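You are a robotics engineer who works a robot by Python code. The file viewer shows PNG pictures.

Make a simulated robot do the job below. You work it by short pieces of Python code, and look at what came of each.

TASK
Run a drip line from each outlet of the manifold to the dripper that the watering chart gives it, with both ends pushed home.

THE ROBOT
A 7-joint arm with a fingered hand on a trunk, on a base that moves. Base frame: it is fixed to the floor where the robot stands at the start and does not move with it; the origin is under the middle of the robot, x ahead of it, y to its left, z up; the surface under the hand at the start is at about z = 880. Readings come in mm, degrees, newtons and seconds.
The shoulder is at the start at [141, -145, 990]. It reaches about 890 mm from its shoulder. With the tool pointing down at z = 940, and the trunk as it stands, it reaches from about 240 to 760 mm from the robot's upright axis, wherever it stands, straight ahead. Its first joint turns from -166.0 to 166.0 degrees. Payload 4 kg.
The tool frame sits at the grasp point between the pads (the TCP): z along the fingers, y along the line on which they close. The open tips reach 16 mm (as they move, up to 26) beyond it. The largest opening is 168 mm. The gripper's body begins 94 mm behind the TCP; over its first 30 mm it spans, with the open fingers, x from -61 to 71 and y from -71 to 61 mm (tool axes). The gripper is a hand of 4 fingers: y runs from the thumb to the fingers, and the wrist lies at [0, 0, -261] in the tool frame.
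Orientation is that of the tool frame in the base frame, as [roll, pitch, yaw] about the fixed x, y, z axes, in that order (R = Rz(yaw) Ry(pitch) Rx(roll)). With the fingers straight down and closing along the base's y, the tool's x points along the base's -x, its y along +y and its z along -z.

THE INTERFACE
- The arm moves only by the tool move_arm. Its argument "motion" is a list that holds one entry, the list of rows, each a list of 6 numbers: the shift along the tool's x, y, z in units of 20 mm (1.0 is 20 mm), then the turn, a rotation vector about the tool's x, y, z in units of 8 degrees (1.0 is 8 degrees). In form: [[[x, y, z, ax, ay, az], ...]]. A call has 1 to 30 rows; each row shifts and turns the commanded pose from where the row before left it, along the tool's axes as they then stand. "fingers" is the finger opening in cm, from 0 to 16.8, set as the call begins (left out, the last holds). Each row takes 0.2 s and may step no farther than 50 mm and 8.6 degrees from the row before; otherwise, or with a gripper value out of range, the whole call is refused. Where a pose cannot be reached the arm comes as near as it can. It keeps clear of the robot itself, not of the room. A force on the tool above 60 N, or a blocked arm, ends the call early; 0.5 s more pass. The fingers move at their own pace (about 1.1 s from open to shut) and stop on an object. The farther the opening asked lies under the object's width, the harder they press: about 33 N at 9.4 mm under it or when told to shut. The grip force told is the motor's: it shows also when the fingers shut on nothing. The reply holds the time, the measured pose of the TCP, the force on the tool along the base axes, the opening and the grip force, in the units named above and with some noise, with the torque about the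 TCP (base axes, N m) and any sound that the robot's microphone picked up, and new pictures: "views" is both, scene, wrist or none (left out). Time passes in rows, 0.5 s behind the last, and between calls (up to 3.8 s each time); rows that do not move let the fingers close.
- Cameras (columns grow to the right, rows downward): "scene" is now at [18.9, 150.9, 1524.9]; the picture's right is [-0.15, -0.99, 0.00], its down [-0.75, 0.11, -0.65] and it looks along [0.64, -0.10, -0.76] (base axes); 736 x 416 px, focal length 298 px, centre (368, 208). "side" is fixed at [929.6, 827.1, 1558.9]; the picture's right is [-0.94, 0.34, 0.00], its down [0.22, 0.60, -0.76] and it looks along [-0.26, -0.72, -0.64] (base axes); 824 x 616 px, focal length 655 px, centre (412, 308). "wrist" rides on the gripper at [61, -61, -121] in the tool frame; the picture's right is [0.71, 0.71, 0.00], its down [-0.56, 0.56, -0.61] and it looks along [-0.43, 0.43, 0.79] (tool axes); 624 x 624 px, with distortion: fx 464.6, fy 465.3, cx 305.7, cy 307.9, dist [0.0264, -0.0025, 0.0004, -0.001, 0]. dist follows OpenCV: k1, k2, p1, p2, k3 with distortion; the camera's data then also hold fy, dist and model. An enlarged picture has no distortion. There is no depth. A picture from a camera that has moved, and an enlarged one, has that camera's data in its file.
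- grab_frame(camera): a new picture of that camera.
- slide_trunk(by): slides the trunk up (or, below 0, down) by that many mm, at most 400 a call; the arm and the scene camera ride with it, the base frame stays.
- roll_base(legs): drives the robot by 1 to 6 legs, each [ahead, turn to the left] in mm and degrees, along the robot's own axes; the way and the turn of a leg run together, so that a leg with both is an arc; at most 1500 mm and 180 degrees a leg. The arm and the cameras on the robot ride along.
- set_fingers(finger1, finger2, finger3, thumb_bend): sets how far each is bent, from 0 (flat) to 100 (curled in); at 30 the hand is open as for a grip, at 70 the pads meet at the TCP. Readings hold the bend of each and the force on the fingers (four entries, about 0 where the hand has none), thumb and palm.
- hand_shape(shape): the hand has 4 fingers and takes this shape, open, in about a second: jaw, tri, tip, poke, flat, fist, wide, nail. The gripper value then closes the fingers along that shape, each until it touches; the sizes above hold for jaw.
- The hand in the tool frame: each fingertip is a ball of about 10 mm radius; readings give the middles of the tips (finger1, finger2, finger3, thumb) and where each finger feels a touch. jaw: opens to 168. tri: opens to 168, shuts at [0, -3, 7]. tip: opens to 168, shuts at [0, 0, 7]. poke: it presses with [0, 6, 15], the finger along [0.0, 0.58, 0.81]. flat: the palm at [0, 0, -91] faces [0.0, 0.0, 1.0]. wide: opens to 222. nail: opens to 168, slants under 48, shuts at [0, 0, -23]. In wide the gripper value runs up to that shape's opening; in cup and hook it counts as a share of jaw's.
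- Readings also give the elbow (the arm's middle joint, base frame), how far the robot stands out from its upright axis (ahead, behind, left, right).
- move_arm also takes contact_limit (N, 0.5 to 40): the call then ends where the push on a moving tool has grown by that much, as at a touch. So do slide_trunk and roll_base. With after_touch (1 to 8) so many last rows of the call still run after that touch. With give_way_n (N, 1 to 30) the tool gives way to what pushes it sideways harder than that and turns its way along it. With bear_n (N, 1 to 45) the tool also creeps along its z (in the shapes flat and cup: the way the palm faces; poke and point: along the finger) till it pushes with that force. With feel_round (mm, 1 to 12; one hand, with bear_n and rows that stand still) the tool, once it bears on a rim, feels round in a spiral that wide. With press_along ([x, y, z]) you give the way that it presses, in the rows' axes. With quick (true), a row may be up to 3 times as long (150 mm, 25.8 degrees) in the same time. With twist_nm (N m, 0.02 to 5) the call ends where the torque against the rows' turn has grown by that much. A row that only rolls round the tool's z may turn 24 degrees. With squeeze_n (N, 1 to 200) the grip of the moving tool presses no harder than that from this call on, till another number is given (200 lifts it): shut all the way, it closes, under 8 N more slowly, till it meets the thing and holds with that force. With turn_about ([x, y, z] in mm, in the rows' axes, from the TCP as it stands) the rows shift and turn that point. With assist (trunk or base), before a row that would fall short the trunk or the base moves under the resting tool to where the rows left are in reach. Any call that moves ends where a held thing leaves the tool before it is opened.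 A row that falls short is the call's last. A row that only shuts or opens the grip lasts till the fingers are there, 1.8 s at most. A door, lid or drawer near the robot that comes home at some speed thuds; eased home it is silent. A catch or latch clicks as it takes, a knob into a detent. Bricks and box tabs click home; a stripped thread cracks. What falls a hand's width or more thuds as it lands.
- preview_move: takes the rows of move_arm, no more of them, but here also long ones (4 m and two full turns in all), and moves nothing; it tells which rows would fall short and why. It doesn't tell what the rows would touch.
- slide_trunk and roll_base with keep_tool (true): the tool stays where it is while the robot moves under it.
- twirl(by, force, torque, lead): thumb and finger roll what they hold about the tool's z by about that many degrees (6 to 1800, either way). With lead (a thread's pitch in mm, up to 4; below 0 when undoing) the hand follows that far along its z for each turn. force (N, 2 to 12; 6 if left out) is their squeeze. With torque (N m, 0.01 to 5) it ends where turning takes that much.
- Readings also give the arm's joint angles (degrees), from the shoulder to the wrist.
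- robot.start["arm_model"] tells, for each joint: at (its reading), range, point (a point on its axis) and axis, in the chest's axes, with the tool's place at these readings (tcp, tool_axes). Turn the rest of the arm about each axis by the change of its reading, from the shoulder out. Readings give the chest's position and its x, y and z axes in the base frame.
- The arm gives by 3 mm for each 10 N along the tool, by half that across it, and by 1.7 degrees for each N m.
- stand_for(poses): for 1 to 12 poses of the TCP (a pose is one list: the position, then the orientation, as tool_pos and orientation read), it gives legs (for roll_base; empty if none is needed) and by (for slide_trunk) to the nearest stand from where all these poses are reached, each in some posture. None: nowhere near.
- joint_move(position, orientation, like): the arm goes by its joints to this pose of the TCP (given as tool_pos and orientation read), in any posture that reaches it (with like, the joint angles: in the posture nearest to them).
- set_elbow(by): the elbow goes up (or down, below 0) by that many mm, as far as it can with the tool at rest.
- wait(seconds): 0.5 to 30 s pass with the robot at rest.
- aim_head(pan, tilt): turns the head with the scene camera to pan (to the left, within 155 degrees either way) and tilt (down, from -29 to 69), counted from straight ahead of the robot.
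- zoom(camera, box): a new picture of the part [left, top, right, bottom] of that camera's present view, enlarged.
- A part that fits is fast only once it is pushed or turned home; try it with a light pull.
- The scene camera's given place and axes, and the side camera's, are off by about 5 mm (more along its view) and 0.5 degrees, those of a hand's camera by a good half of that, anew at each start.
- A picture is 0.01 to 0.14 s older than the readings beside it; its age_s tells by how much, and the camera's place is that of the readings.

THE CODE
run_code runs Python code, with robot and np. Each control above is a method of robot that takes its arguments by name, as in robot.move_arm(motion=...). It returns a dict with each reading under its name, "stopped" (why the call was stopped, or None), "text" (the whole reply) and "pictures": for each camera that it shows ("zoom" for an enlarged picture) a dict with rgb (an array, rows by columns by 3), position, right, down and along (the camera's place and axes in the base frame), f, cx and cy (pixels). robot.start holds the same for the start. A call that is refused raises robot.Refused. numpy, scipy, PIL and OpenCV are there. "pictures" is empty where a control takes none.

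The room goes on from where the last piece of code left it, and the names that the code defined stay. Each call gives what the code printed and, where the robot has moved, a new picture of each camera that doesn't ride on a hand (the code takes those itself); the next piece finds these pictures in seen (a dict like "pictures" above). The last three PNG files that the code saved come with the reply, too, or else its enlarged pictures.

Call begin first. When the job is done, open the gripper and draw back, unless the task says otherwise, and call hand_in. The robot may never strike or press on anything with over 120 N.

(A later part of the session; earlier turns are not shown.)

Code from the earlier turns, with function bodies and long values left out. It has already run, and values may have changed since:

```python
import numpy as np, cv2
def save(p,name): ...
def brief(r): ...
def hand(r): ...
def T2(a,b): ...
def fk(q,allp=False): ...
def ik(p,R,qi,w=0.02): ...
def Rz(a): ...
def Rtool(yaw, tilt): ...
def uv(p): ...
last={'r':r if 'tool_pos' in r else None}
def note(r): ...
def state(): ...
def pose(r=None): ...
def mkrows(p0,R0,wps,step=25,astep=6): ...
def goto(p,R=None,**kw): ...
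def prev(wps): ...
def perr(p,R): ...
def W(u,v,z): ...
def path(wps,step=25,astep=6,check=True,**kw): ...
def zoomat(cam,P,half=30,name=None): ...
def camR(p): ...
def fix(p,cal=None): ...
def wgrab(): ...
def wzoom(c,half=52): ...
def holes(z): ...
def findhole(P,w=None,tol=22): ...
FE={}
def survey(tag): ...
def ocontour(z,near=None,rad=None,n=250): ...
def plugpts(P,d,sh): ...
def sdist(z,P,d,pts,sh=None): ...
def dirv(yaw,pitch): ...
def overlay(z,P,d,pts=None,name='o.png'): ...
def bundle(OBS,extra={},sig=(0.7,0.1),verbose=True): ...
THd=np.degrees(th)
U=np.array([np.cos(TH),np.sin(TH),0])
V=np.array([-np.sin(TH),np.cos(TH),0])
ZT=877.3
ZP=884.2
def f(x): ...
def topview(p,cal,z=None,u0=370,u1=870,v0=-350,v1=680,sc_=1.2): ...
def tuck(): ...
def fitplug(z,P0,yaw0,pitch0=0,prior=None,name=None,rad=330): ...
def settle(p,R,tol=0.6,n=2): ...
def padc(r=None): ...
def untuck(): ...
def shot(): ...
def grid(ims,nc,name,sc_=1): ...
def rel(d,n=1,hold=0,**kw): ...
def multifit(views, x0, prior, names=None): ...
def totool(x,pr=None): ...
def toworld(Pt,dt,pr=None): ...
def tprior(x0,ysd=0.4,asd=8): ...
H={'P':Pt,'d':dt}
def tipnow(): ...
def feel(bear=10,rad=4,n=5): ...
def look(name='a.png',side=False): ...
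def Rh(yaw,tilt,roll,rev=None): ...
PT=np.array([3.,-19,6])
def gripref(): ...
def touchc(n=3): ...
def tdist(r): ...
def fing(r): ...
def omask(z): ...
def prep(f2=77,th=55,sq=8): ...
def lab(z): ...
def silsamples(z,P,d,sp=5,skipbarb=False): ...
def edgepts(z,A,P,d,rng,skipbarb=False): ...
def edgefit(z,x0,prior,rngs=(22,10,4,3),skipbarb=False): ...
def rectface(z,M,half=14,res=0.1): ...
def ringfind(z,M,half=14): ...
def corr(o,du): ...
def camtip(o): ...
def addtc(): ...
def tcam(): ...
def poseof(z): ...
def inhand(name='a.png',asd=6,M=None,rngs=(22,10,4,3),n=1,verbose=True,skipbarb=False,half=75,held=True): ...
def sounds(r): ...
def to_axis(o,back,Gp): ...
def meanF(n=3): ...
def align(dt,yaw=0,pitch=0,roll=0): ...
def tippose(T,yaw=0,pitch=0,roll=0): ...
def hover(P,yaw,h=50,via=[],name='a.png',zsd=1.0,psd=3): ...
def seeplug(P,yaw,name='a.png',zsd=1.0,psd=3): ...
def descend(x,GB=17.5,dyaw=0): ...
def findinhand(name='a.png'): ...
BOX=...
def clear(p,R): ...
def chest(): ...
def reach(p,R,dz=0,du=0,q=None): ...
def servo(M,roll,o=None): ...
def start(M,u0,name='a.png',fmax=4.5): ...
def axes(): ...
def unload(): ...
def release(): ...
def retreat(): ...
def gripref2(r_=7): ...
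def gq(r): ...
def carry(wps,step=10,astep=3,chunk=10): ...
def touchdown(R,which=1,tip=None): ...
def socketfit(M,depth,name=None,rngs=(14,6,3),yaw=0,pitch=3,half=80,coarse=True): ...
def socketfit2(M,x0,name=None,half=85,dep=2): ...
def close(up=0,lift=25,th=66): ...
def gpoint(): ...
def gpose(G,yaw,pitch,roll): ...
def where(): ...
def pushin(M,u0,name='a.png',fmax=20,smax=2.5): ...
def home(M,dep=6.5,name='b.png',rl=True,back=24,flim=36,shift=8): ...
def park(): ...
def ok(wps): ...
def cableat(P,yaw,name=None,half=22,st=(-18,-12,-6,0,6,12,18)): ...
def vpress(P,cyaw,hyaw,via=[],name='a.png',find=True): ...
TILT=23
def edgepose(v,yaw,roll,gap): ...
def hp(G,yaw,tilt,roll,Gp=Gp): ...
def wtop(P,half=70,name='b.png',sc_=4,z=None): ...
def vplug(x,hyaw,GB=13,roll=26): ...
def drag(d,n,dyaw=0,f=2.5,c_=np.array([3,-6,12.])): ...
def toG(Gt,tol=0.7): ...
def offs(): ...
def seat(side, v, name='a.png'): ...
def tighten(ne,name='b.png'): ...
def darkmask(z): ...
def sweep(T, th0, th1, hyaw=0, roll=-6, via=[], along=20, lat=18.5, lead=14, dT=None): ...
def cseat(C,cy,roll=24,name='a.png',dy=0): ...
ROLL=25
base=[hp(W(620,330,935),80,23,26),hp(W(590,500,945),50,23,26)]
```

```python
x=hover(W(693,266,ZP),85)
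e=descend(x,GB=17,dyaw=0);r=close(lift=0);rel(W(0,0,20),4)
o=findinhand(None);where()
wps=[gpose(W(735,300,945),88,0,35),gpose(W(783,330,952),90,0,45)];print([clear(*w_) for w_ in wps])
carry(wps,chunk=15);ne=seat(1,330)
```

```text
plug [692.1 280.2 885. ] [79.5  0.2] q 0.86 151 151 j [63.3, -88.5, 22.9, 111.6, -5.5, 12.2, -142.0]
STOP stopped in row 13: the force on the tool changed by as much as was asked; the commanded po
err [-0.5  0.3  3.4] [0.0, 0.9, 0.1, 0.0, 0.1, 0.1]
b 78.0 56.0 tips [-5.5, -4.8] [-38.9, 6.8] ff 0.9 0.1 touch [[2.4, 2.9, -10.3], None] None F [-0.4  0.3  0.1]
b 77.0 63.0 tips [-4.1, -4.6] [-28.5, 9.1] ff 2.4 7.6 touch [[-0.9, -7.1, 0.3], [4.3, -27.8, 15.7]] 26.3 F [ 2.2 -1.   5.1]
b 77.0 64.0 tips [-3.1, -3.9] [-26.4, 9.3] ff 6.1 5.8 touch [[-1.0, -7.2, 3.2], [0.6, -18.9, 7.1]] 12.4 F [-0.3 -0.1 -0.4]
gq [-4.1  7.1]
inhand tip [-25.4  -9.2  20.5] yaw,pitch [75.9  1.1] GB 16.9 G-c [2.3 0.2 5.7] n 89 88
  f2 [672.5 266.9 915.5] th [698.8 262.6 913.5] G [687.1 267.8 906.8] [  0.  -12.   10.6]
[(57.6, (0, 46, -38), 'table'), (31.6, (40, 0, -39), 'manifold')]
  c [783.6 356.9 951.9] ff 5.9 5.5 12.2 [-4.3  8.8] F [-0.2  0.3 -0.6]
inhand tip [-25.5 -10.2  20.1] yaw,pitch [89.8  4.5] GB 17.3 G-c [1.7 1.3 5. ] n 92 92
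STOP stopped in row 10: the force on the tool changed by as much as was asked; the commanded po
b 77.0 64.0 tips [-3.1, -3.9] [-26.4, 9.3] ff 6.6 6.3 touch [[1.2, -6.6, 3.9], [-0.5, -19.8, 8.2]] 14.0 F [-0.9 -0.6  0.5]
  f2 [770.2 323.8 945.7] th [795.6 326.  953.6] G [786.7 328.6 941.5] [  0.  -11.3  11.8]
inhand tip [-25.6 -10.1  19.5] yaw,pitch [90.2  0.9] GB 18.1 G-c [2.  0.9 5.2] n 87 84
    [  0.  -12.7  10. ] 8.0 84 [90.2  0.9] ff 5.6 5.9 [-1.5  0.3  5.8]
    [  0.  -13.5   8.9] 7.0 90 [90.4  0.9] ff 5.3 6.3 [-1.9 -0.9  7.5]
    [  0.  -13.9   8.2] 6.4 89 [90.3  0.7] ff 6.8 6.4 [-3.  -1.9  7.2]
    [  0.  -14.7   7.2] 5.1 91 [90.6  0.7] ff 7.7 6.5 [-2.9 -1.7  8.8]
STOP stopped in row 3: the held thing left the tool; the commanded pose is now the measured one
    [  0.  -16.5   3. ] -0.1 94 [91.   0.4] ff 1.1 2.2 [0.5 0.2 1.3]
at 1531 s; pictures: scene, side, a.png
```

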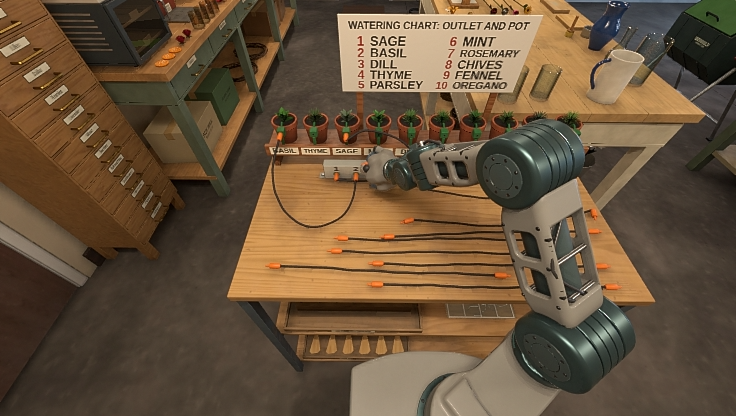

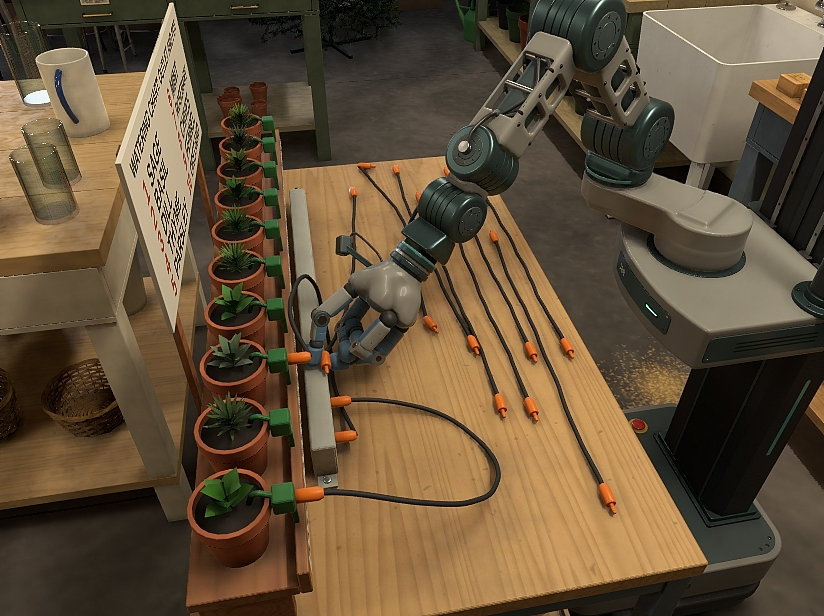

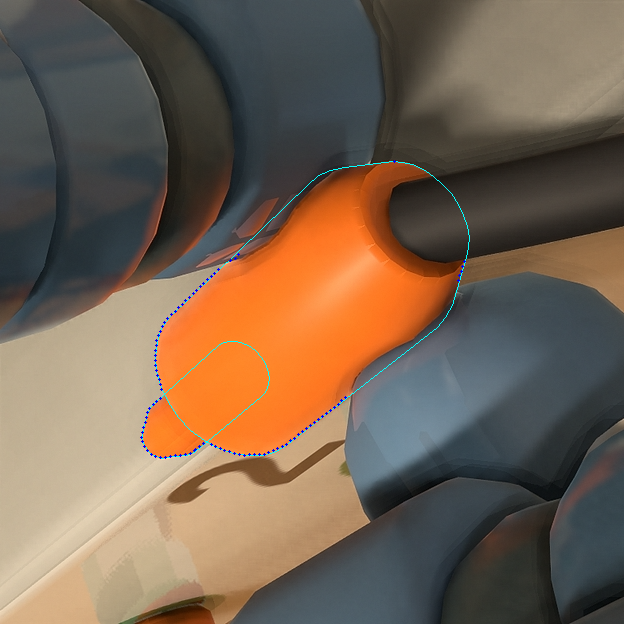

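```python
r=state();fing(r)
r=note(robot.set_fingers(thumb_bend=r['bend'][3]-1.5));fing(r)
r=rel(2.0*ne,2,hold=1);fing(r);o=findinhand(None);where();print(offs(),o['x'][3:])
o=tighten(ne,'a.png')
```

```text
b 77.0 64.0 tips [-3.5, -4.1] [-27.7, 9.3] ff 1.0 2.2 touch [[0.1, -7.6, -3.7], [0.6, -22.4, 11.1]] 20.9 F [-0.2 -1.   1.5]
b 77.0 62.0 tips [-3.0, -3.3] [-30.7, 9.5] ff 0.2 0.1 touch [None, None] None F [-0.7  0.4 -0.3]
b 77.0 62.0 tips [-3.0, -3.3] [-31.9, 10.1] ff 0.1 0.0 touch [None, None] None F [ 0.  -0.1  0. ]
Traceback (most recent call last):
  File "code159", line 4, in <module>
    r=rel(2.0*ne,2,hold=1);fing(r);o=findinhand(None);where();print(offs(),o['x'][3:])
                                     ~~~~~~~~~~^^^^^^
  File "code63", line 44, in findinhand
    H['P'],H['d']=totool(x,poseof(fix(z)));return inhand(name,rngs=(14,6,3))
                                                  ~~~~~~^^^^^^^^^^^^^^^^^^^^
  File "code58", line 12, in inhand
    if tc is None and held: raise RuntimeError('not held')
                            ^^^^^^^^^^^^^^^^^^^^^^^^^^^^^^
RuntimeError: not held
at 1534 s; pictures: scene, side, 2694_zoom.png
```

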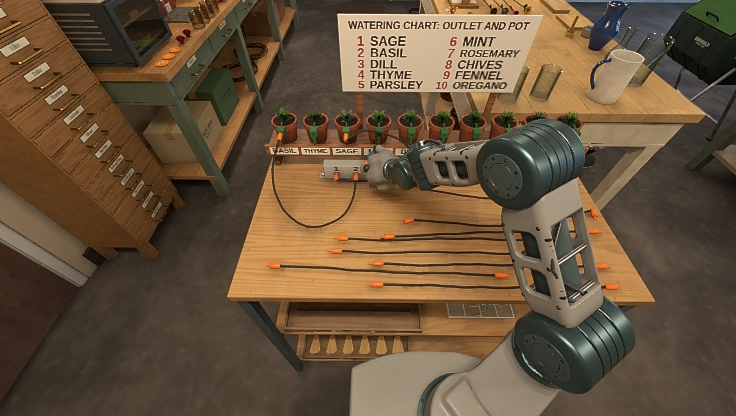

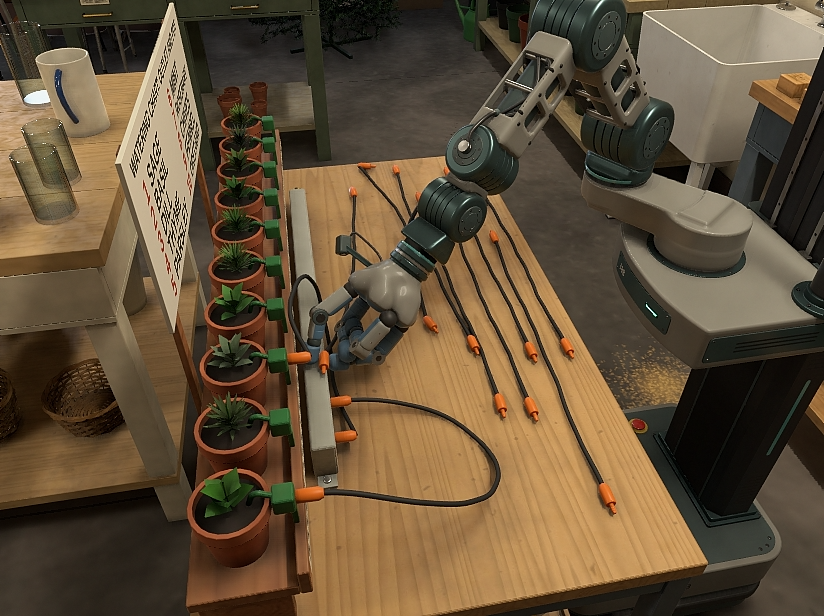

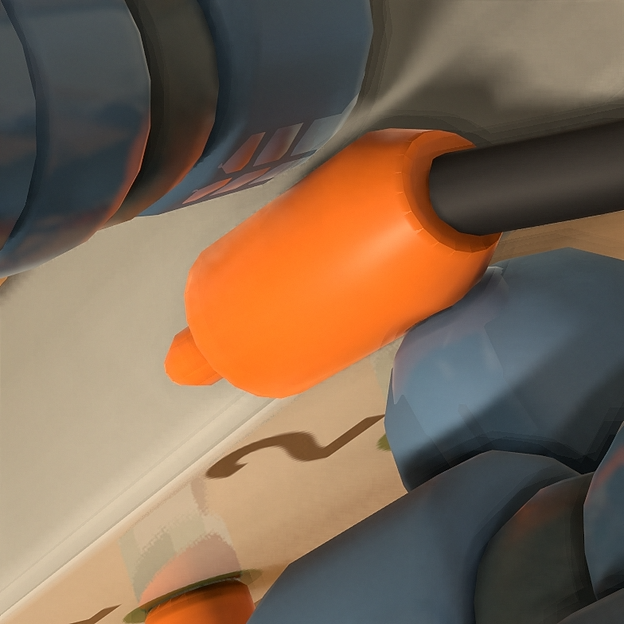

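```python
o=inhand(None,held=False,rngs=(22,10,4,3));where();print(offs(),o['x'][3:])
o=tighten(ne,'a.png')
```

```text
f2 [774.  326.7 937.9] th [803.6 328.1 949.7] G [788.8 327.5 943.1] [  0.  -17.    3.9]
0.6 [84.6  0.7]
b 77.0 62.0 tips [-3.8, -4.4] [-29.0, 8.2] ff 2.4 2.3 touch [[1.2, -9.1, -3.8], [-0.9, -21.7, 5.3]] 15.7 F [-0.3  0.7  0.1]
b 78.0 67.0 tips [-5.1, -5.4] [-26.1, 12.0] ff 4.8 7.1 touch [[0.0, -8.7, -4.2], [0.7, -21.4, 7.7]] 17.4 F [ 0.5 -0.1  3.3]
b 77.0 67.0 tips [-2.7, -4.1] [-24.3, 10.4] ff 12.3 12.6 touch [[0.4, -8.3, -2.5], [0.2, -19.7, 6.0]] 14.2 F [-0.6  0.3 -0.7]
b 77.0 67.0 tips [-2.7, -4.1] [-24.3, 10.4] ff 12.2 12.5 touch [[0.0, -8.1, -2.0], [-0.6, -20.2, 6.6]] 14.9 F [ 0.3 -0.4 -0.1]
inhand tip [-27.2  -9.7  14.3] yaw,pitch [93.2  0.6] GB 18.3 G-c [0.9 0.2 2.6] n 84 84
  f2 [768.5 325.6 952.8] th [793.5 329.2 959. ] G [782.4 328.5 954.8] [ -0.  -13.6   5.2]
gq [-5.4  2.1] offs 1.6
at 1541 s; pictures: scene, side, a.png
```

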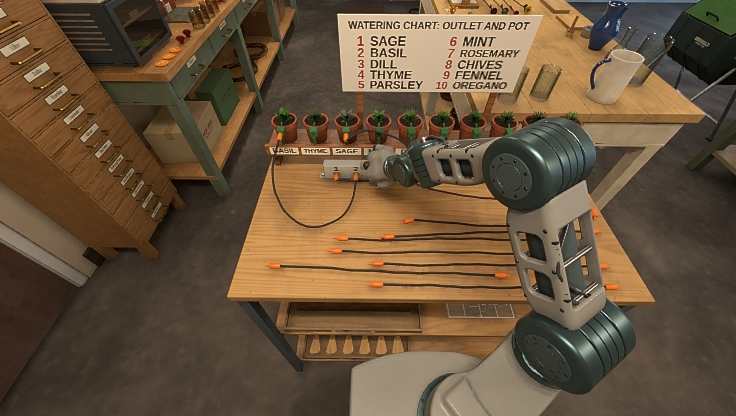

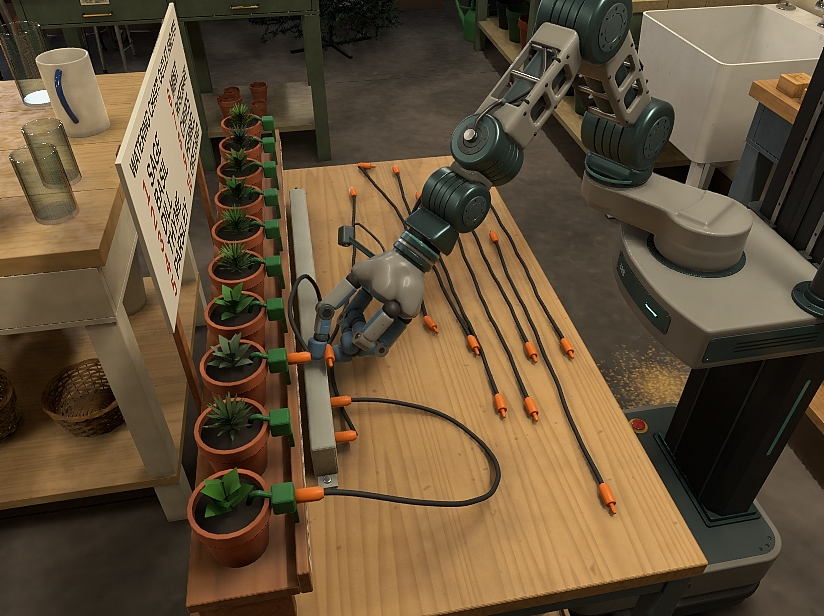

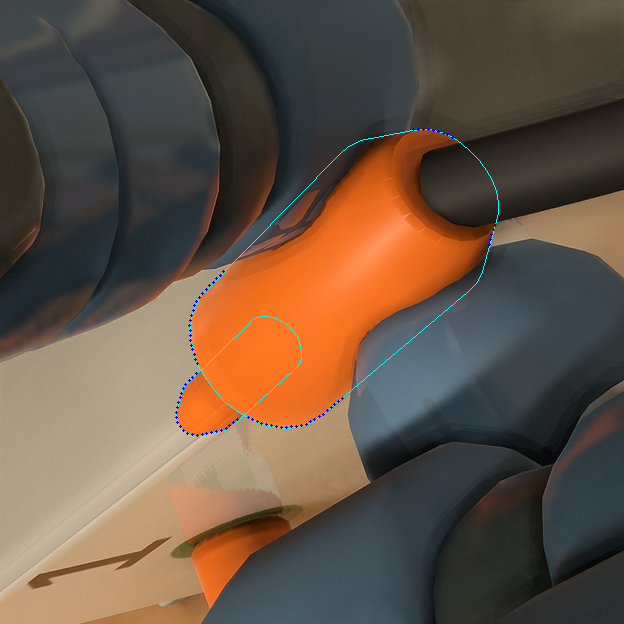

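```python
M=FE['D2'];print(uv(M))
for RL in (0,-10,-20,-30):
    wps=[gpose(W(730,340,975),85,0,35),gpose(W(660,430,1010),55,0,10),gpose(W(650,510,1025),15,0,RL),tippose(M+W(-80,0,6),0,0,RL),tippose(M+W(-20,0,0),0,0,RL)]
    t=ok(wps+[tippose(M+W(25,0,0),0,0,RL)]);print(RL,t,clear(*tippose(M+W(12,0,0),0,0,RL)))
    if t=='OK': break
carry(wps,step=18,astep=5,chunk=15);state()
o=inhand('b.png',M=M,half=90);print(gq(last['r']),offs(),last['r']['joint angles'])
o,u0=servo(M,RL,o);o,dep,snap=pushin(M,u0);print(dep,snap)
```

```text
[ 828.   493.9 1017.3]
0 would fall short: row 12 (row 12: the arm can't take that pose from this posture; short by 31.0 mm and 0.0 degrees; no clear posture reaches the last pose from here; it does with the base 100.0 mm ahead and 0.0 to the left; it doe (11.2, (-16, 0, -25), 'drip')
-10 OK (12.7, (-16, 0, -25), 'drip')
  c [ 679.4  473.2 1014.8] ff 12.0 12.5 14.7 [-6.   1.7] F [-0.4 -0.6  0. ]
  c [ 809.6  494.2 1016.9] ff 11.9 12.3 14.5 [-5.3  1.5] F [-0.3  0.4  0.3]
inhand tip [-27.2  -9.7  14.2] yaw,pitch [-0.   0.1] GB 17.5 G-c [1.  0.7 2.7] n 77 76
 hole-M [-0.   1.7 -1.3] 0.85 tip-hole [-18.9  -0.7   0.3]
[-5.5  2.3] 1.6 [4.1, -46.7, 44.2, 50.5, 17.1, 65.7, -54.8]
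  tip-hole [-10.7  -0.1  -0.8] 0.82 90 [-0.   0.3]
  tip-hole [-4.4 -0.1 -0.3] 0.72 91 [0.1 0.1]
b 76.0 67.0 tips [-2.7, -4.1] [-24.3, 10.4] ff 11.6 13.1 touch [[-0.5, -7.9, -1.9], [0.3, -19.9, 5.9]] 14.3 F [-1.9 -0.2 -0.6]
  depth [ 2.1  0.9 -0.4] [-1.3  0.1]
  depth [ 2.6  0.6 -0.5] slip [-0.2  0.3 -0.1] [-0.1 -0.6] F [-4.2 -0.3 -0.3] ff [0.0, 12.0] [-5.6  2.6] [] 67
  depth [ 6.2  0.1 -0.1] slip [-0.2  0.3 -0.1] [-0.1 -1. ] F [-3.1 -0.5 -0.5] ff [0.1, 11.8] [-4.9  2.2] [] 65
  depth [ 4.2  0.8 -0.8] slip [-0.3  0.1 -0.1] [-0.8 -0.7] F [-4.5 -1.  -0.6] ff [0.0, 11.6] [-5.  2.] [] 67
  depth [6.5 0.2 0.5] slip [-0.4 -0.1 -0.6] [-1.3 -2. ] F [-6.8 -1.  -1.4] ff [0.0, 10.9] [-4.4  1.6] [] 65
  depth [ 6.6  0.5 -2.1] slip [-0.7  0.1 -0.5] [-0.7 -2.4] F [-8.7 -1.  -0.9] ff [0.0, 11.1] [-5.9  2.5] [] 67
  depth [ 7.3 -0.5 -0.4] slip [-1.   0.1 -0.3] [-0.5 -2.4] F [-10.7  -1.   -1.4] ff [0.0, 11.1] [-5.2  2. ] [] 65
  depth [ 9.4 -0.3  0.3] slip [-1.7  0.2  0.3] [ 0.1 -0.8] F [-11.9  -0.2  -0.6] ff [0.0, 12.1] [-5.  2.] [] 64
  depth [ 9.7  0.6 -1.5] slip [-1.3  0.5  0.5] [0.5 0.4] F [-9.   0.4  0.3] ff [0.1, 12.9] [-5.7  1.3] ['heard: snap'] 64
9.7324870013728 True
at 1570 s; pictures: scene, side, b.png, a.png
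```

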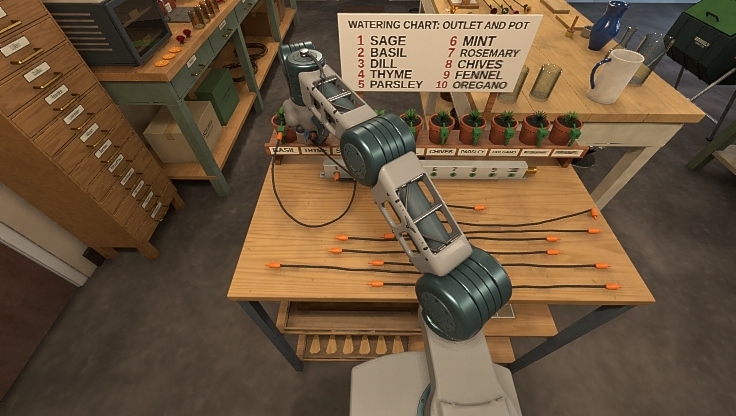

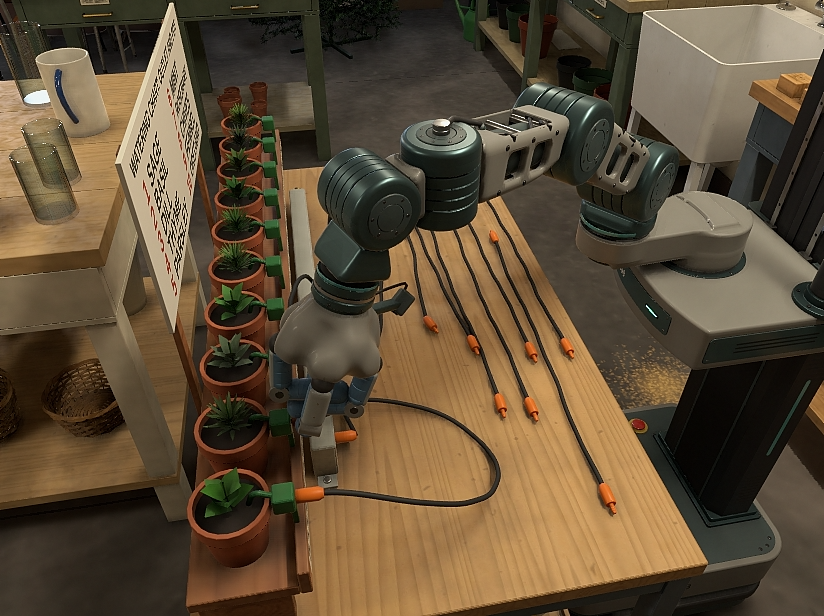

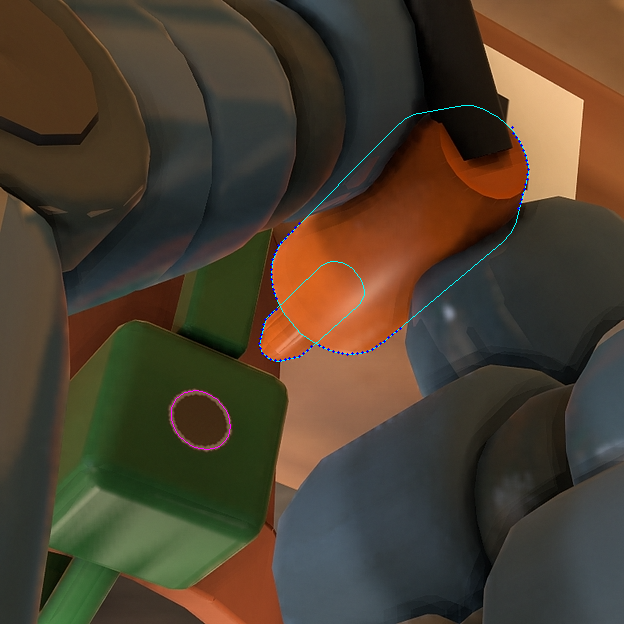

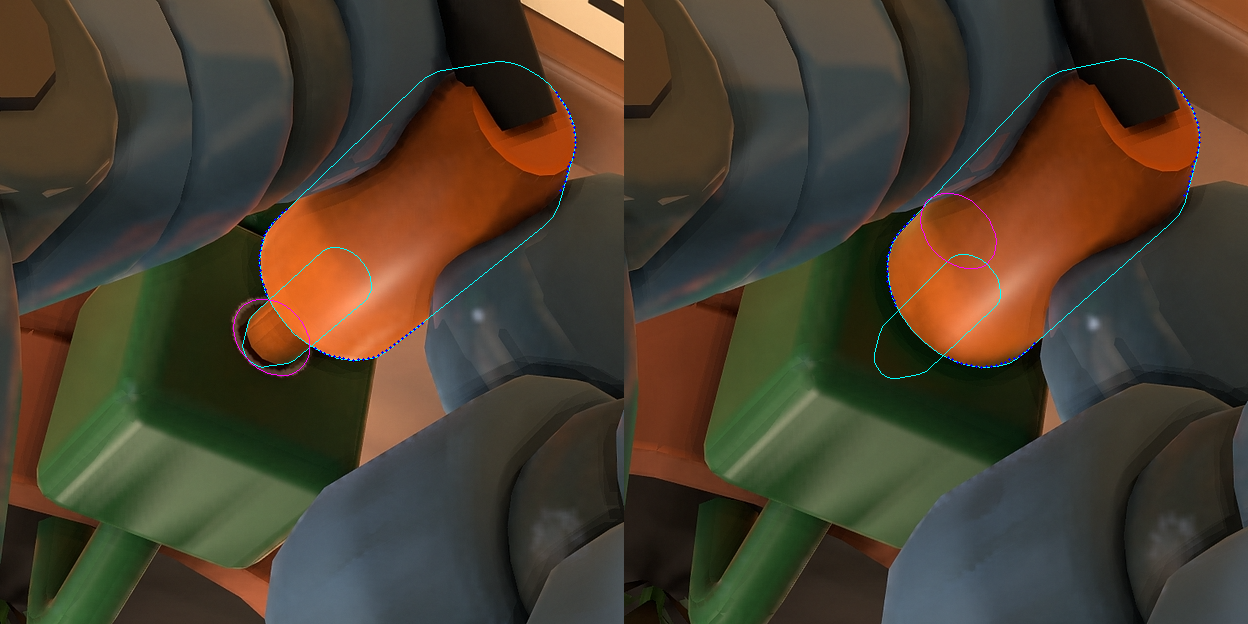

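```python
def finish(M,name='b.png'):
    for i in range(3):
        r=rel(W(1.5,0,0),2,hold=3);F=uv(np.array(r['mean force']));print('  ',uv(pose()[0]),F,r['finger forces'][:2],sounds(r))
        if F[0]<-12.5 or r['finger forces'][0]>2: break
    release();e,n=axes();rel(2*e+6*n+W(-2,0,0),2);rel(10*n+W(-3,0,0),2)
    return socketfit(M,12,name)
def away():
    r=rel(W(-3,0,28),4,contact_limit=5);r=rel(W(-12,0,28),3,contact_limit=5)
    if r['stopped']: raise RuntimeError('snag')
    r=rel(W(-45,0,25),4)
o=finish(M);away();park();z=look('a.png')
```

```text
[ 813.2  507.6 1023.2] [-8.8 -0.5 -1.1] [0.0, 12.0] []
   [ 813.8  507.5 1023.4] [-11.1  -1.   -2.9] [0.1, 10.6] []
   [ 817.5  507.6 1023.8] [-11.3  -1.   -2.7] [0.0, 10.1] []
socket: face-M [ 1.3  0.3 -0.7] yaw,pitch [2.5 0.1] n 106 106
at 1593 s; pictures: scene, side, b.png, a.png
```

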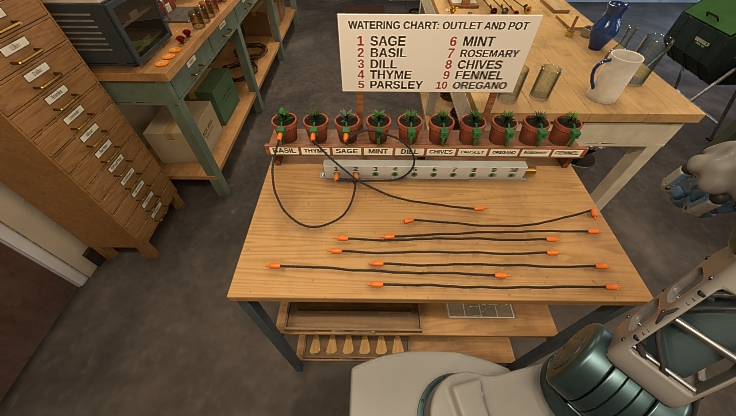

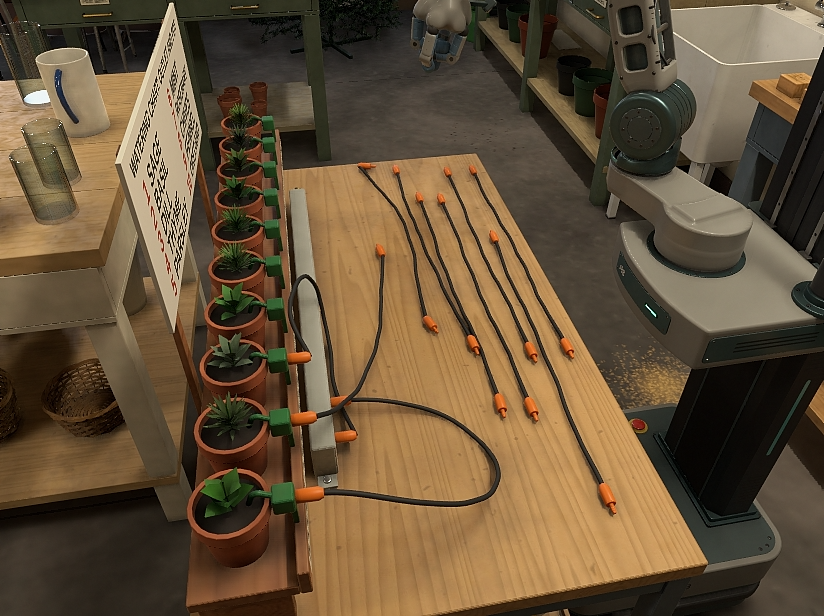

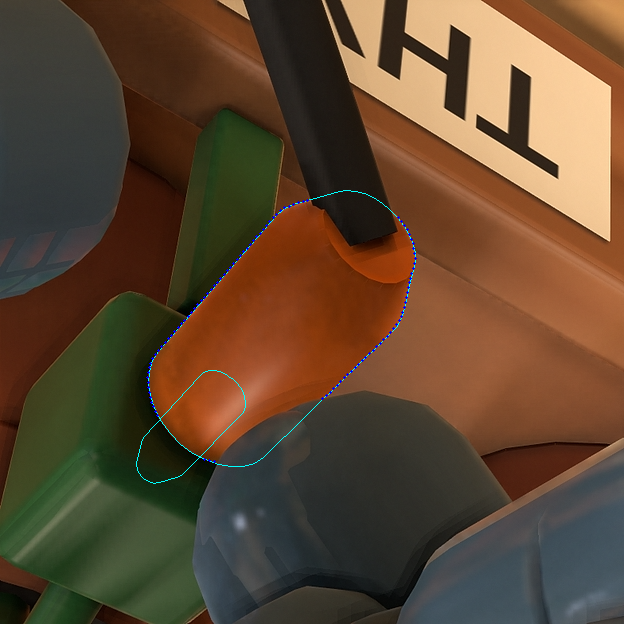

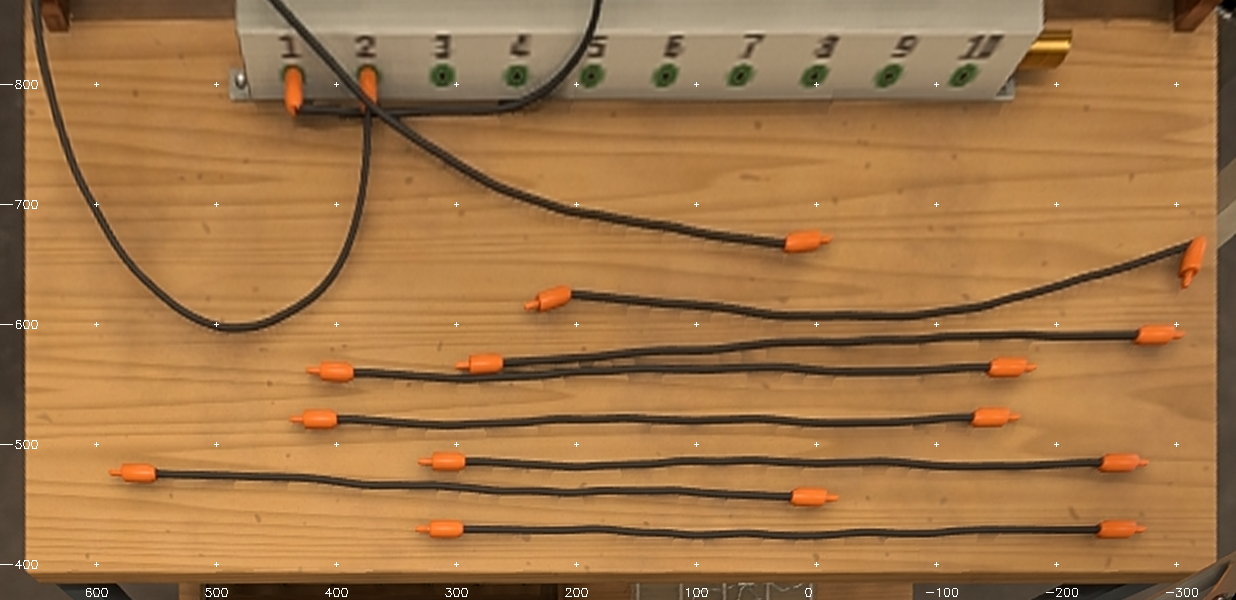

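```python
def pick(P,yaw,hyaw=None,via=[],GB=16.5,dy=None,name=None,maxd=18):
    global ROLL
    hyaw=yaw if hyaw is None else hyaw
    R=Rh(hyaw,TILT,ROLL);path(via+[(P-8*dirv(hyaw,0)+[0,0,50]-R@PT,R)]);state()
    x=seeplug(P,yaw,name)
    dy=float(np.clip(hyaw-x[3],-maxd,maxd)) if dy is None else dy
    GB=GB-0.2*max(dy,0)
    Rg=Rh(x[3]+dy,TILT,ROLL);G=x[:3]-GB*dirv(x[3],x[4]);p_=G-Rg@gripref()+[0,0,3]
    sv=BOX.pop('table');c=clear(p_,Rg);BOX['table']=sv;t=ok([(p_,Rg)]);print('dy',round(dy),c,t)
    if c[0]<4 or t!='OK': raise RuntimeError('cannot pick')
    descend(x,GB=GB,dyaw=dy);close(lift=0);rel(W(-4 if uv(G)[0]>640 and x[3]<0 else 0,0,20),4)
    o=findinhand(None);where();print('offs',offs());return o
def toedgeR(v):
    p,R=pose();g=uv(p+R@gpoint()[0]);d=R@H['d'];yw=np.degrees(np.arctan2(d@V,d@U))
    wps=[gpose(W(min(g[0]+20,715),(g[1]*2+v)/3,945),(yw-90)/2,0,-3),gpose(W(750,v,965),-89,0,-28),gpose(W(776,v,949),-90,0,-30)]
    c=[clear(*w_)[0] for w_ in wps];print(c)
    if min(c)<4: raise RuntimeError('tight')
    carry(wps,chunk=20)
ROLL=26;prep(78,56,8)
o=pick(W(668,11,ZP),-86,-70,via=[(W(600,-100,1100),Rtool(THd,15)),(W(640,0,1020),Rh(-40,23,15))])
toedgeR(42);ne=seat(-1,42)
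```

```text
plug [666.3   2.4 884.9] [-83.8   0.2] q 0.89 160 160 j [12.0, -23.0, 50.7, 70.1, 76.7, 64.5, -73.4]
dy 14 (15.0, (0, 43, -112), 'manifold') OK
STOP stopped in row 12: the force on the tool changed by as much as was asked; the commanded po
err [-0.6 -0.7  4.6] [0.1, 0.0, 0.0, 0.0, 0.0, 0.0]
b 77.0 56.0 tips [-3.9, -5.0] [-39.5, 6.9] ff 0.0 0.0 touch [None, None] None F [0.7 0.3 0.4]
b 77.0 63.0 tips [-3.9, -5.0] [-27.6, 9.3] ff 2.6 8.6 touch [[2.2, -6.6, -1.7], [4.0, -26.7, 16.3]] 27.0 F [-2.  -0.4  5.8]
b 77.0 64.0 tips [-2.3, -4.6] [-27.1, 8.3] ff 5.5 5.7 touch [[2.0, -7.3, 2.7], [-0.5, -19.1, 6.6]] 12.7 F [-0.  -0.5 -0.4]
gq [-5.   7.3]
inhand tip [-21.8  -9.4  18.9] yaw,pitch [-75.2   1.5] GB 15.1 G-c [1.8 1.7 4.1] n 89 89
  f2 [677.2  20.6 916. ] th [651.1  10.6 915.5] G [664.9  12.  907.5] [  0.  -11.2  10.2]
offs 9.0
[58.7, 34.6, 10.7]
  c [757.9  19.1 962. ] ff 5.7 5.6 11.1 [-5.1  7.1] F [ 0.6 -0.2 -0.8]
  c [776.1  20.4 948.8] ff 5.7 5.5 11.4 [-4.6  7.5] F [-0.5  0.3  0.5]
inhand tip [-21.7  -9.1  18.6] yaw,pitch [-90.4   0.9] GB 13.8 G-c [2.  1.6 4.8] n 88 88
STOP stopped in row 9: the force on the tool changed by as much as was asked; the commanded pos
b 77.0 64.0 tips [-2.3, -4.6] [-24.9, 8.3] ff 6.0 5.8 touch [[0.1, -6.9, 3.0], [0.0, -18.4, 7.6]] 12.4 F [-0.5  0.7  1.1]
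  f2 [782.1  46.5 957.9] th [768.1  43.5 936.1] G [781.1  41.5 941.2] [  0.  -11.   10.5]
inhand tip [-22.3 -10.9  16. ] yaw,pitch [-90.1   1.3] GB 14.4 G-c [2.1 0.9 5.3] n 91 90
    [  0.  -13.1   7.6] 6.7 90 [-90.1   1.3] ff 7.5 3.4 [-4.   0.6  6.8]
    [  0.  -13.5   6.8] 5.7 89 [-89.9   1.2] ff 8.2 3.0 [-4.   0.1  7.6]
    [  0.  -14.2   5.8] 5.0 93 [-89.9   1.2] ff 10.1 3.3 [-4.2 -0.7  9. ]
    [  0.  -15.1   3.6] 2.6 100 [-89.8   0.9] ff 9.7 2.4 [-1.4  0.7  8.3]
at 1630 s; pictures: scene, side, a.png
```

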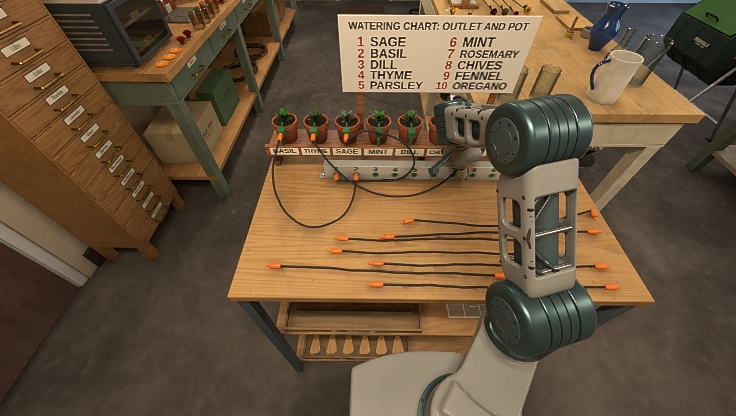

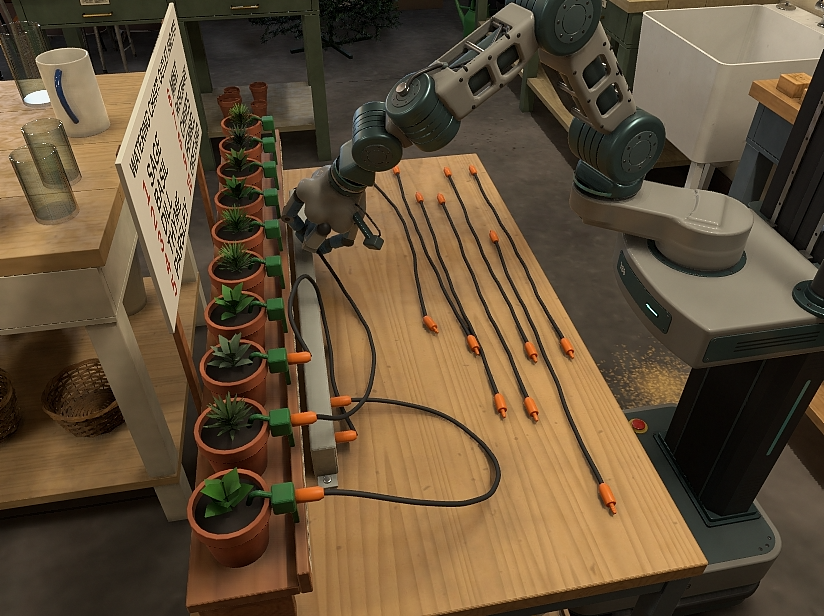

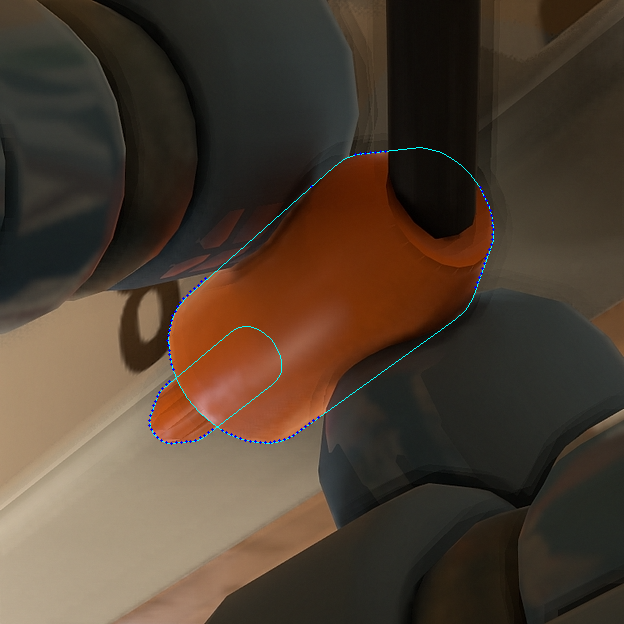

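```python
def ease(lim_=3.0):
    for i in range(3):
        F=uv(np.array(state()['mean force']));n_=np.linalg.norm(F)
        if n_<lim_: break
        rel(W(*(F/n_*min(1.2,0.22*(n_-lim_+1.5)))),1,hold=1)
    print('eased',F)
ease();o=tighten(ne,'a.png')
if not (0.9<offs()<5): raise RuntimeError('check')
M=FE['M4'];RL=3
wps=[gpose(W(735,60,955),-70,0,-20),gpose(W(725,150,945),-30,0,-5),tippose(M+W(-45,-20,22),-5,0,RL),tippose(M+W(-20,0,0),0,0,RL)];print([clear(*w_)[0] for w_ in wps])
carry(wps,step=14,astep=5,chunk=15);state()
o=inhand('b.png',M=M,half=90);print(gq(last['r']),offs(),last['r']['joint angles'])
```

```text
eased [-0.8  0.4  5.7]
b 77.0 63.0 tips [-3.1, -6.1] [-28.8, 8.4] ff 3.3 2.7 touch [[-0.4, -5.1, -8.7], [-0.1, -22.7, 3.3]] 21.3 F [-0.7 -0.2  1. ]
b 78.0 66.0 tips [-4.6, -5.2] [-28.4, 12.9] ff 3.3 3.1 touch [[-0.2, -8.0, -4.6], [0.4, -23.0, 3.5]] 17.1 F [-1.5  0.8  0.9]
b 77.0 67.0 tips [-3.3, -3.4] [-25.3, 12.0] ff 10.6 11.3 touch [[-0.9, -9.4, -1.0], [0.3, -21.7, 4.7]] 13.6 F [-3.1 -0.4  1.2]
b 77.0 67.0 tips [-3.3, -3.4] [-23.5, 11.3] ff 11.4 11.4 touch [[0.1, -8.9, -0.9], [-0.2, -20.0, 5.8]] 13.0 F [ 0.5 -0.2 -0.2]
b 77.0 67.0 tips [-3.3, -3.4] [-23.5, 11.3] ff 11.3 11.4 touch [[0.2, -9.7, -0.7], [0.0, -19.8, 5.4]] 11.8 F [-0.5 -0.7 -0.6]
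inhand tip [-24.3 -10.1  13.4] yaw,pitch [-88.   5.] GB 14.9 G-c [1.2 0.6 3.5] n 89 89
  f2 [778.   43.5 962.4] th [767.   39.7 940.3] G [772.6  41.  949.8] [  0.  -14.    5.5]
gq [-6.4  2.7] offs 0.9
Traceback (most recent call last):
  File "code164", line 9, in <module>
    if not (0.9<offs()<5): raise RuntimeError('check')
                           ^^^^^^^^^^^^^^^^^^^^^^^^^^^
RuntimeError: check
at 1641 s; pictures: scene, side, a.png
```

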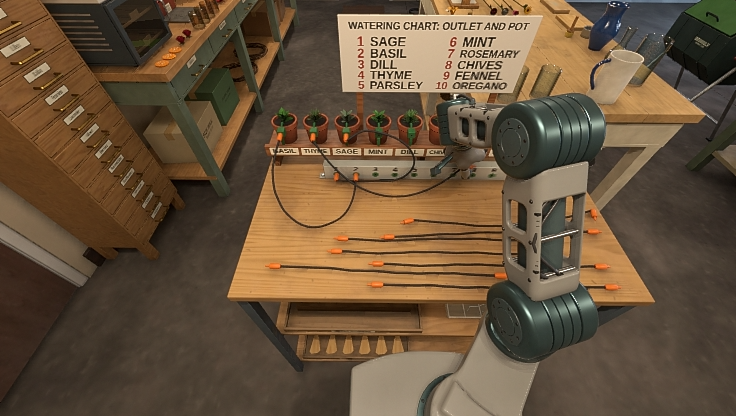

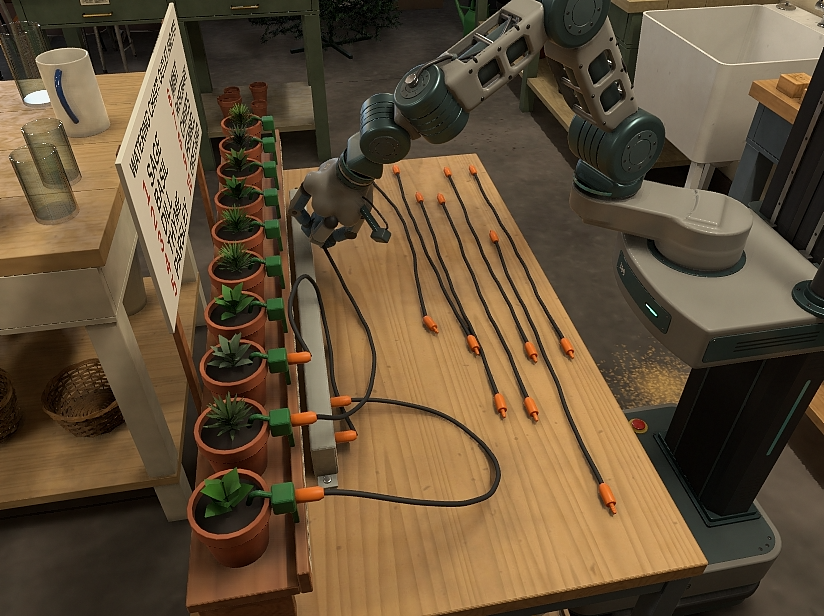

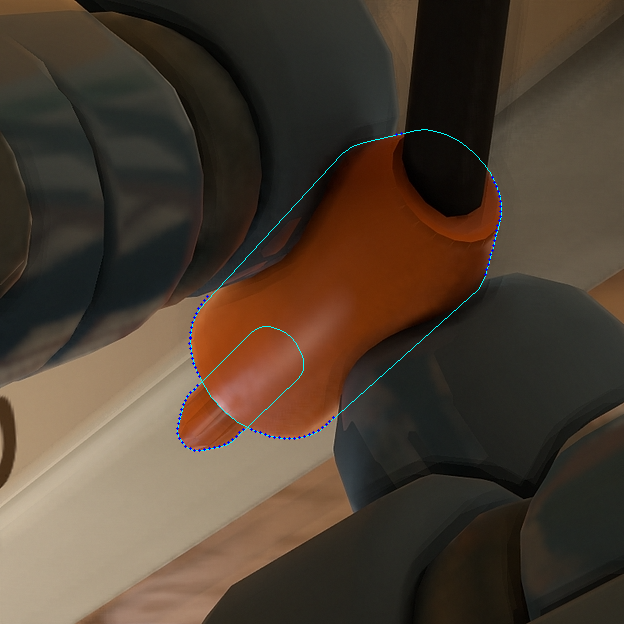

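```python
M=FE['M4'];RL=3
wps=[gpose(W(735,60,955),-70,0,-20),gpose(W(725,150,945),-30,0,-5),tippose(M+W(-45,-20,22),-5,0,RL),tippose(M+W(-20,0,0),0,0,RL)];print([clear(*w_)[0] for w_ in wps])
carry(wps,step=14,astep=5,chunk=15);state()
o=inhand('b.png',M=M,half=90);print(gq(last['r']),offs(),last['r']['joint angles'])
w=wgrab();save(w['rgb'],'a.png')
```

```text
[40.5, 51.2, 49.9, 17.5]
  c [749.2 152.8 940.6] ff 10.9 9.2 13.6 [-6.6  3.8] F [ 0.1 -0.4  0.7]
  c [765.4 251.4 902. ] ff 11.0 11.1 12.9 [-7.2  4. ] F [-0.7  0.3  0.2]
inhand tip [-23.9 -10.1  13.4] yaw,pitch [-0.4 -1.1] GB 14.5 G-c [ 0.7 -0.4  2.2] n 86 84
 hole-M [ 0.  -0.3 -0.4] 0.87 tip-hole [-19.6   0.2  -0.6]
[-6.5  3.2] 0.5 [25.0, -57.1, 30.5, 99.1, 18.2, 36.8, -62.2]
at 1647 s; pictures: scene, side, b.png, a.png
```

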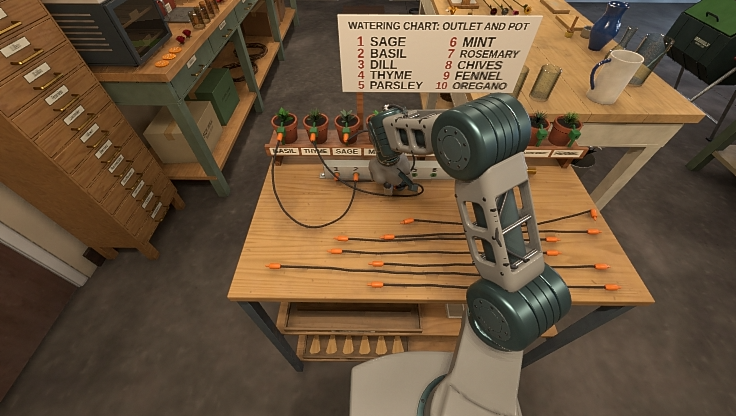

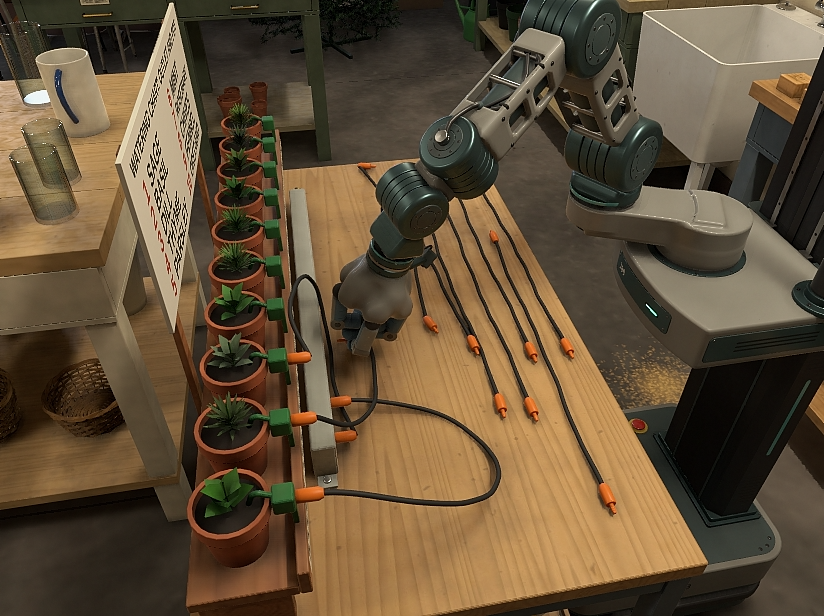

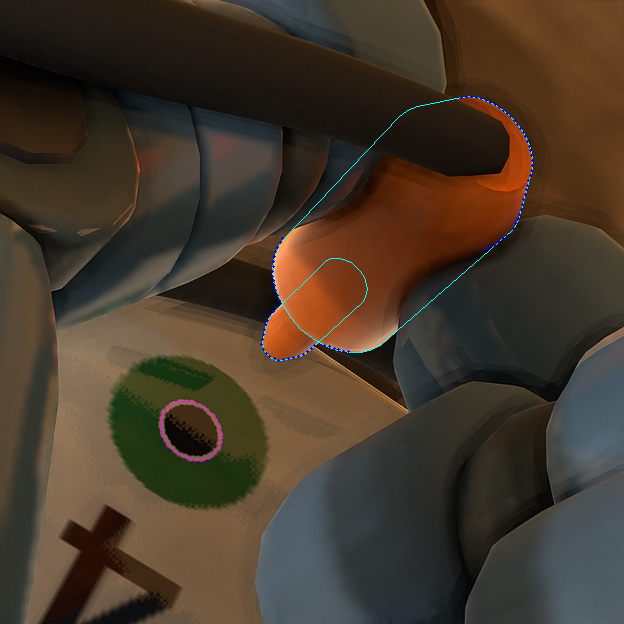

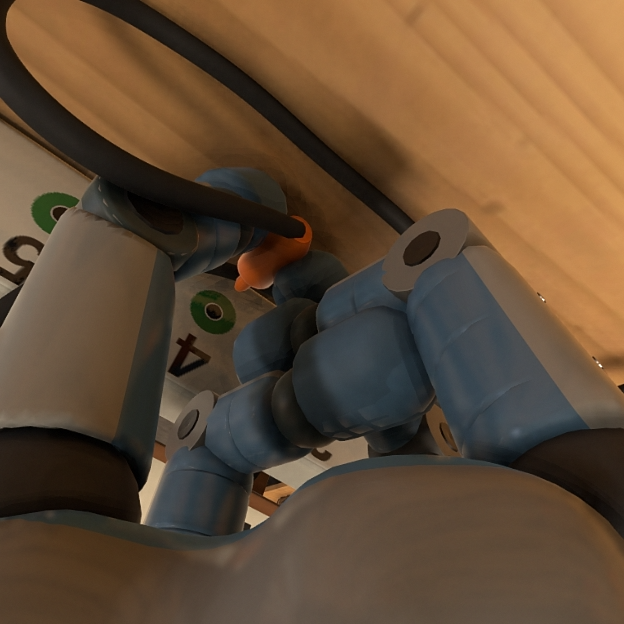

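```python
import inspect
print(state())
```

```text
{'stopped': None, 'text': 'time: 1647.8\ntool_pos: [774.1, 137.3, 906.5]\norientation: [-176.6, 18.6, 162.6]\ncontact_force: [-0.2, -0.6, 0.6]\nmean force: [0.18, -0.26, 0.0]\nmoment: [0.01, 0.01, 0.03]\ngripper_width: 32.0\ngrip_force: 11.3\nshape: fingers\nbend: [87.0, 76.0, 100.0, 67.0]\nfinger forces: [0.0, 11.0, 0.0, 0.0, 11.2, 0.0]\nfingertips: [[-17.2, 0.1, -26.6], [-0.6, -1.5, -4.1], [21.0, -0.5, -54.9], [0.1, -23.5, 11.3]]\ntouch: [-, [0.1, -8.1, -0.9], -, [-0.6, -20.9, 5.9]]\njoint angles: [25.0, -57.1, 30.5, 99.1, 18.2, 36.8, -62.2]\nelbow: [467.8, 105.9, 1306.4]\ntrunk travel left (down, up): [-581.0, 9.0]\nrobot x, y, heading: [120.6, 150.6, -9.4]\nstands out: [681.0, 257.0, 267.0, 267.0]\nchest position: [121.7, 147.5, 1096.1]\nchest axes: [[0.986, -0.1666, 0.0], [0.1666, 0.986, 0.0], [0.0, 0.0, 1.0]]\nhead pan, tilt: [0.0, 50.1]', 'time': 1647.8, 'tool_pos': [774.1, 137.3, 906.5], 'orientation': [-176.6, 18.6, 162.6], 'contact_force': [-0.2, -0.6, 0.6], 'mean force': [0.18, -0.26, 0.0], 'moment': [0.01, 0.01, 0.03], 'gripper_width': 32.0, 'grip_force': 11.3, 'shape': 'fingers', 'bend': [87.0, 76.0, 100.0, 67.0], 'finger forces': [0.0, 11.0, 0.0, 0.0, 11.2, 0.0], 'fingertips': [[-17.2, 0.1, -26.6], [-0.6, -1.5, -4.1], [21.0, -0.5, -54.9], [0.1, -23.5, 11.3]], 'touch': [None, [0.1, -8.1, -0.9], None, [-0.6, -20.9, 5.9]], 'joint angles': [25.0, -57.1, 30.5, 99.1, 18.2, 36.8, -62.2], 'elbow': [467.8, 105.9, 1306.4], 'trunk travel left (down, up)': [-581.0, 9.0], 'robot x, y, heading': [120.6, 150.6, -9.4], 'stands out': [681.0, 257.0, 267.0, 267.0], 'chest position': [121.7, 147.5, 1096.1], 'chest axes': [[0.986, -0.1666, 0.0], [0.1666, 0.986, 0.0], [0.0, 0.0, 1.0]], 'head pan, tilt': [0.0, 50.1], 'pictures':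 {}}
at 1648 s; pictures: scene, side
```

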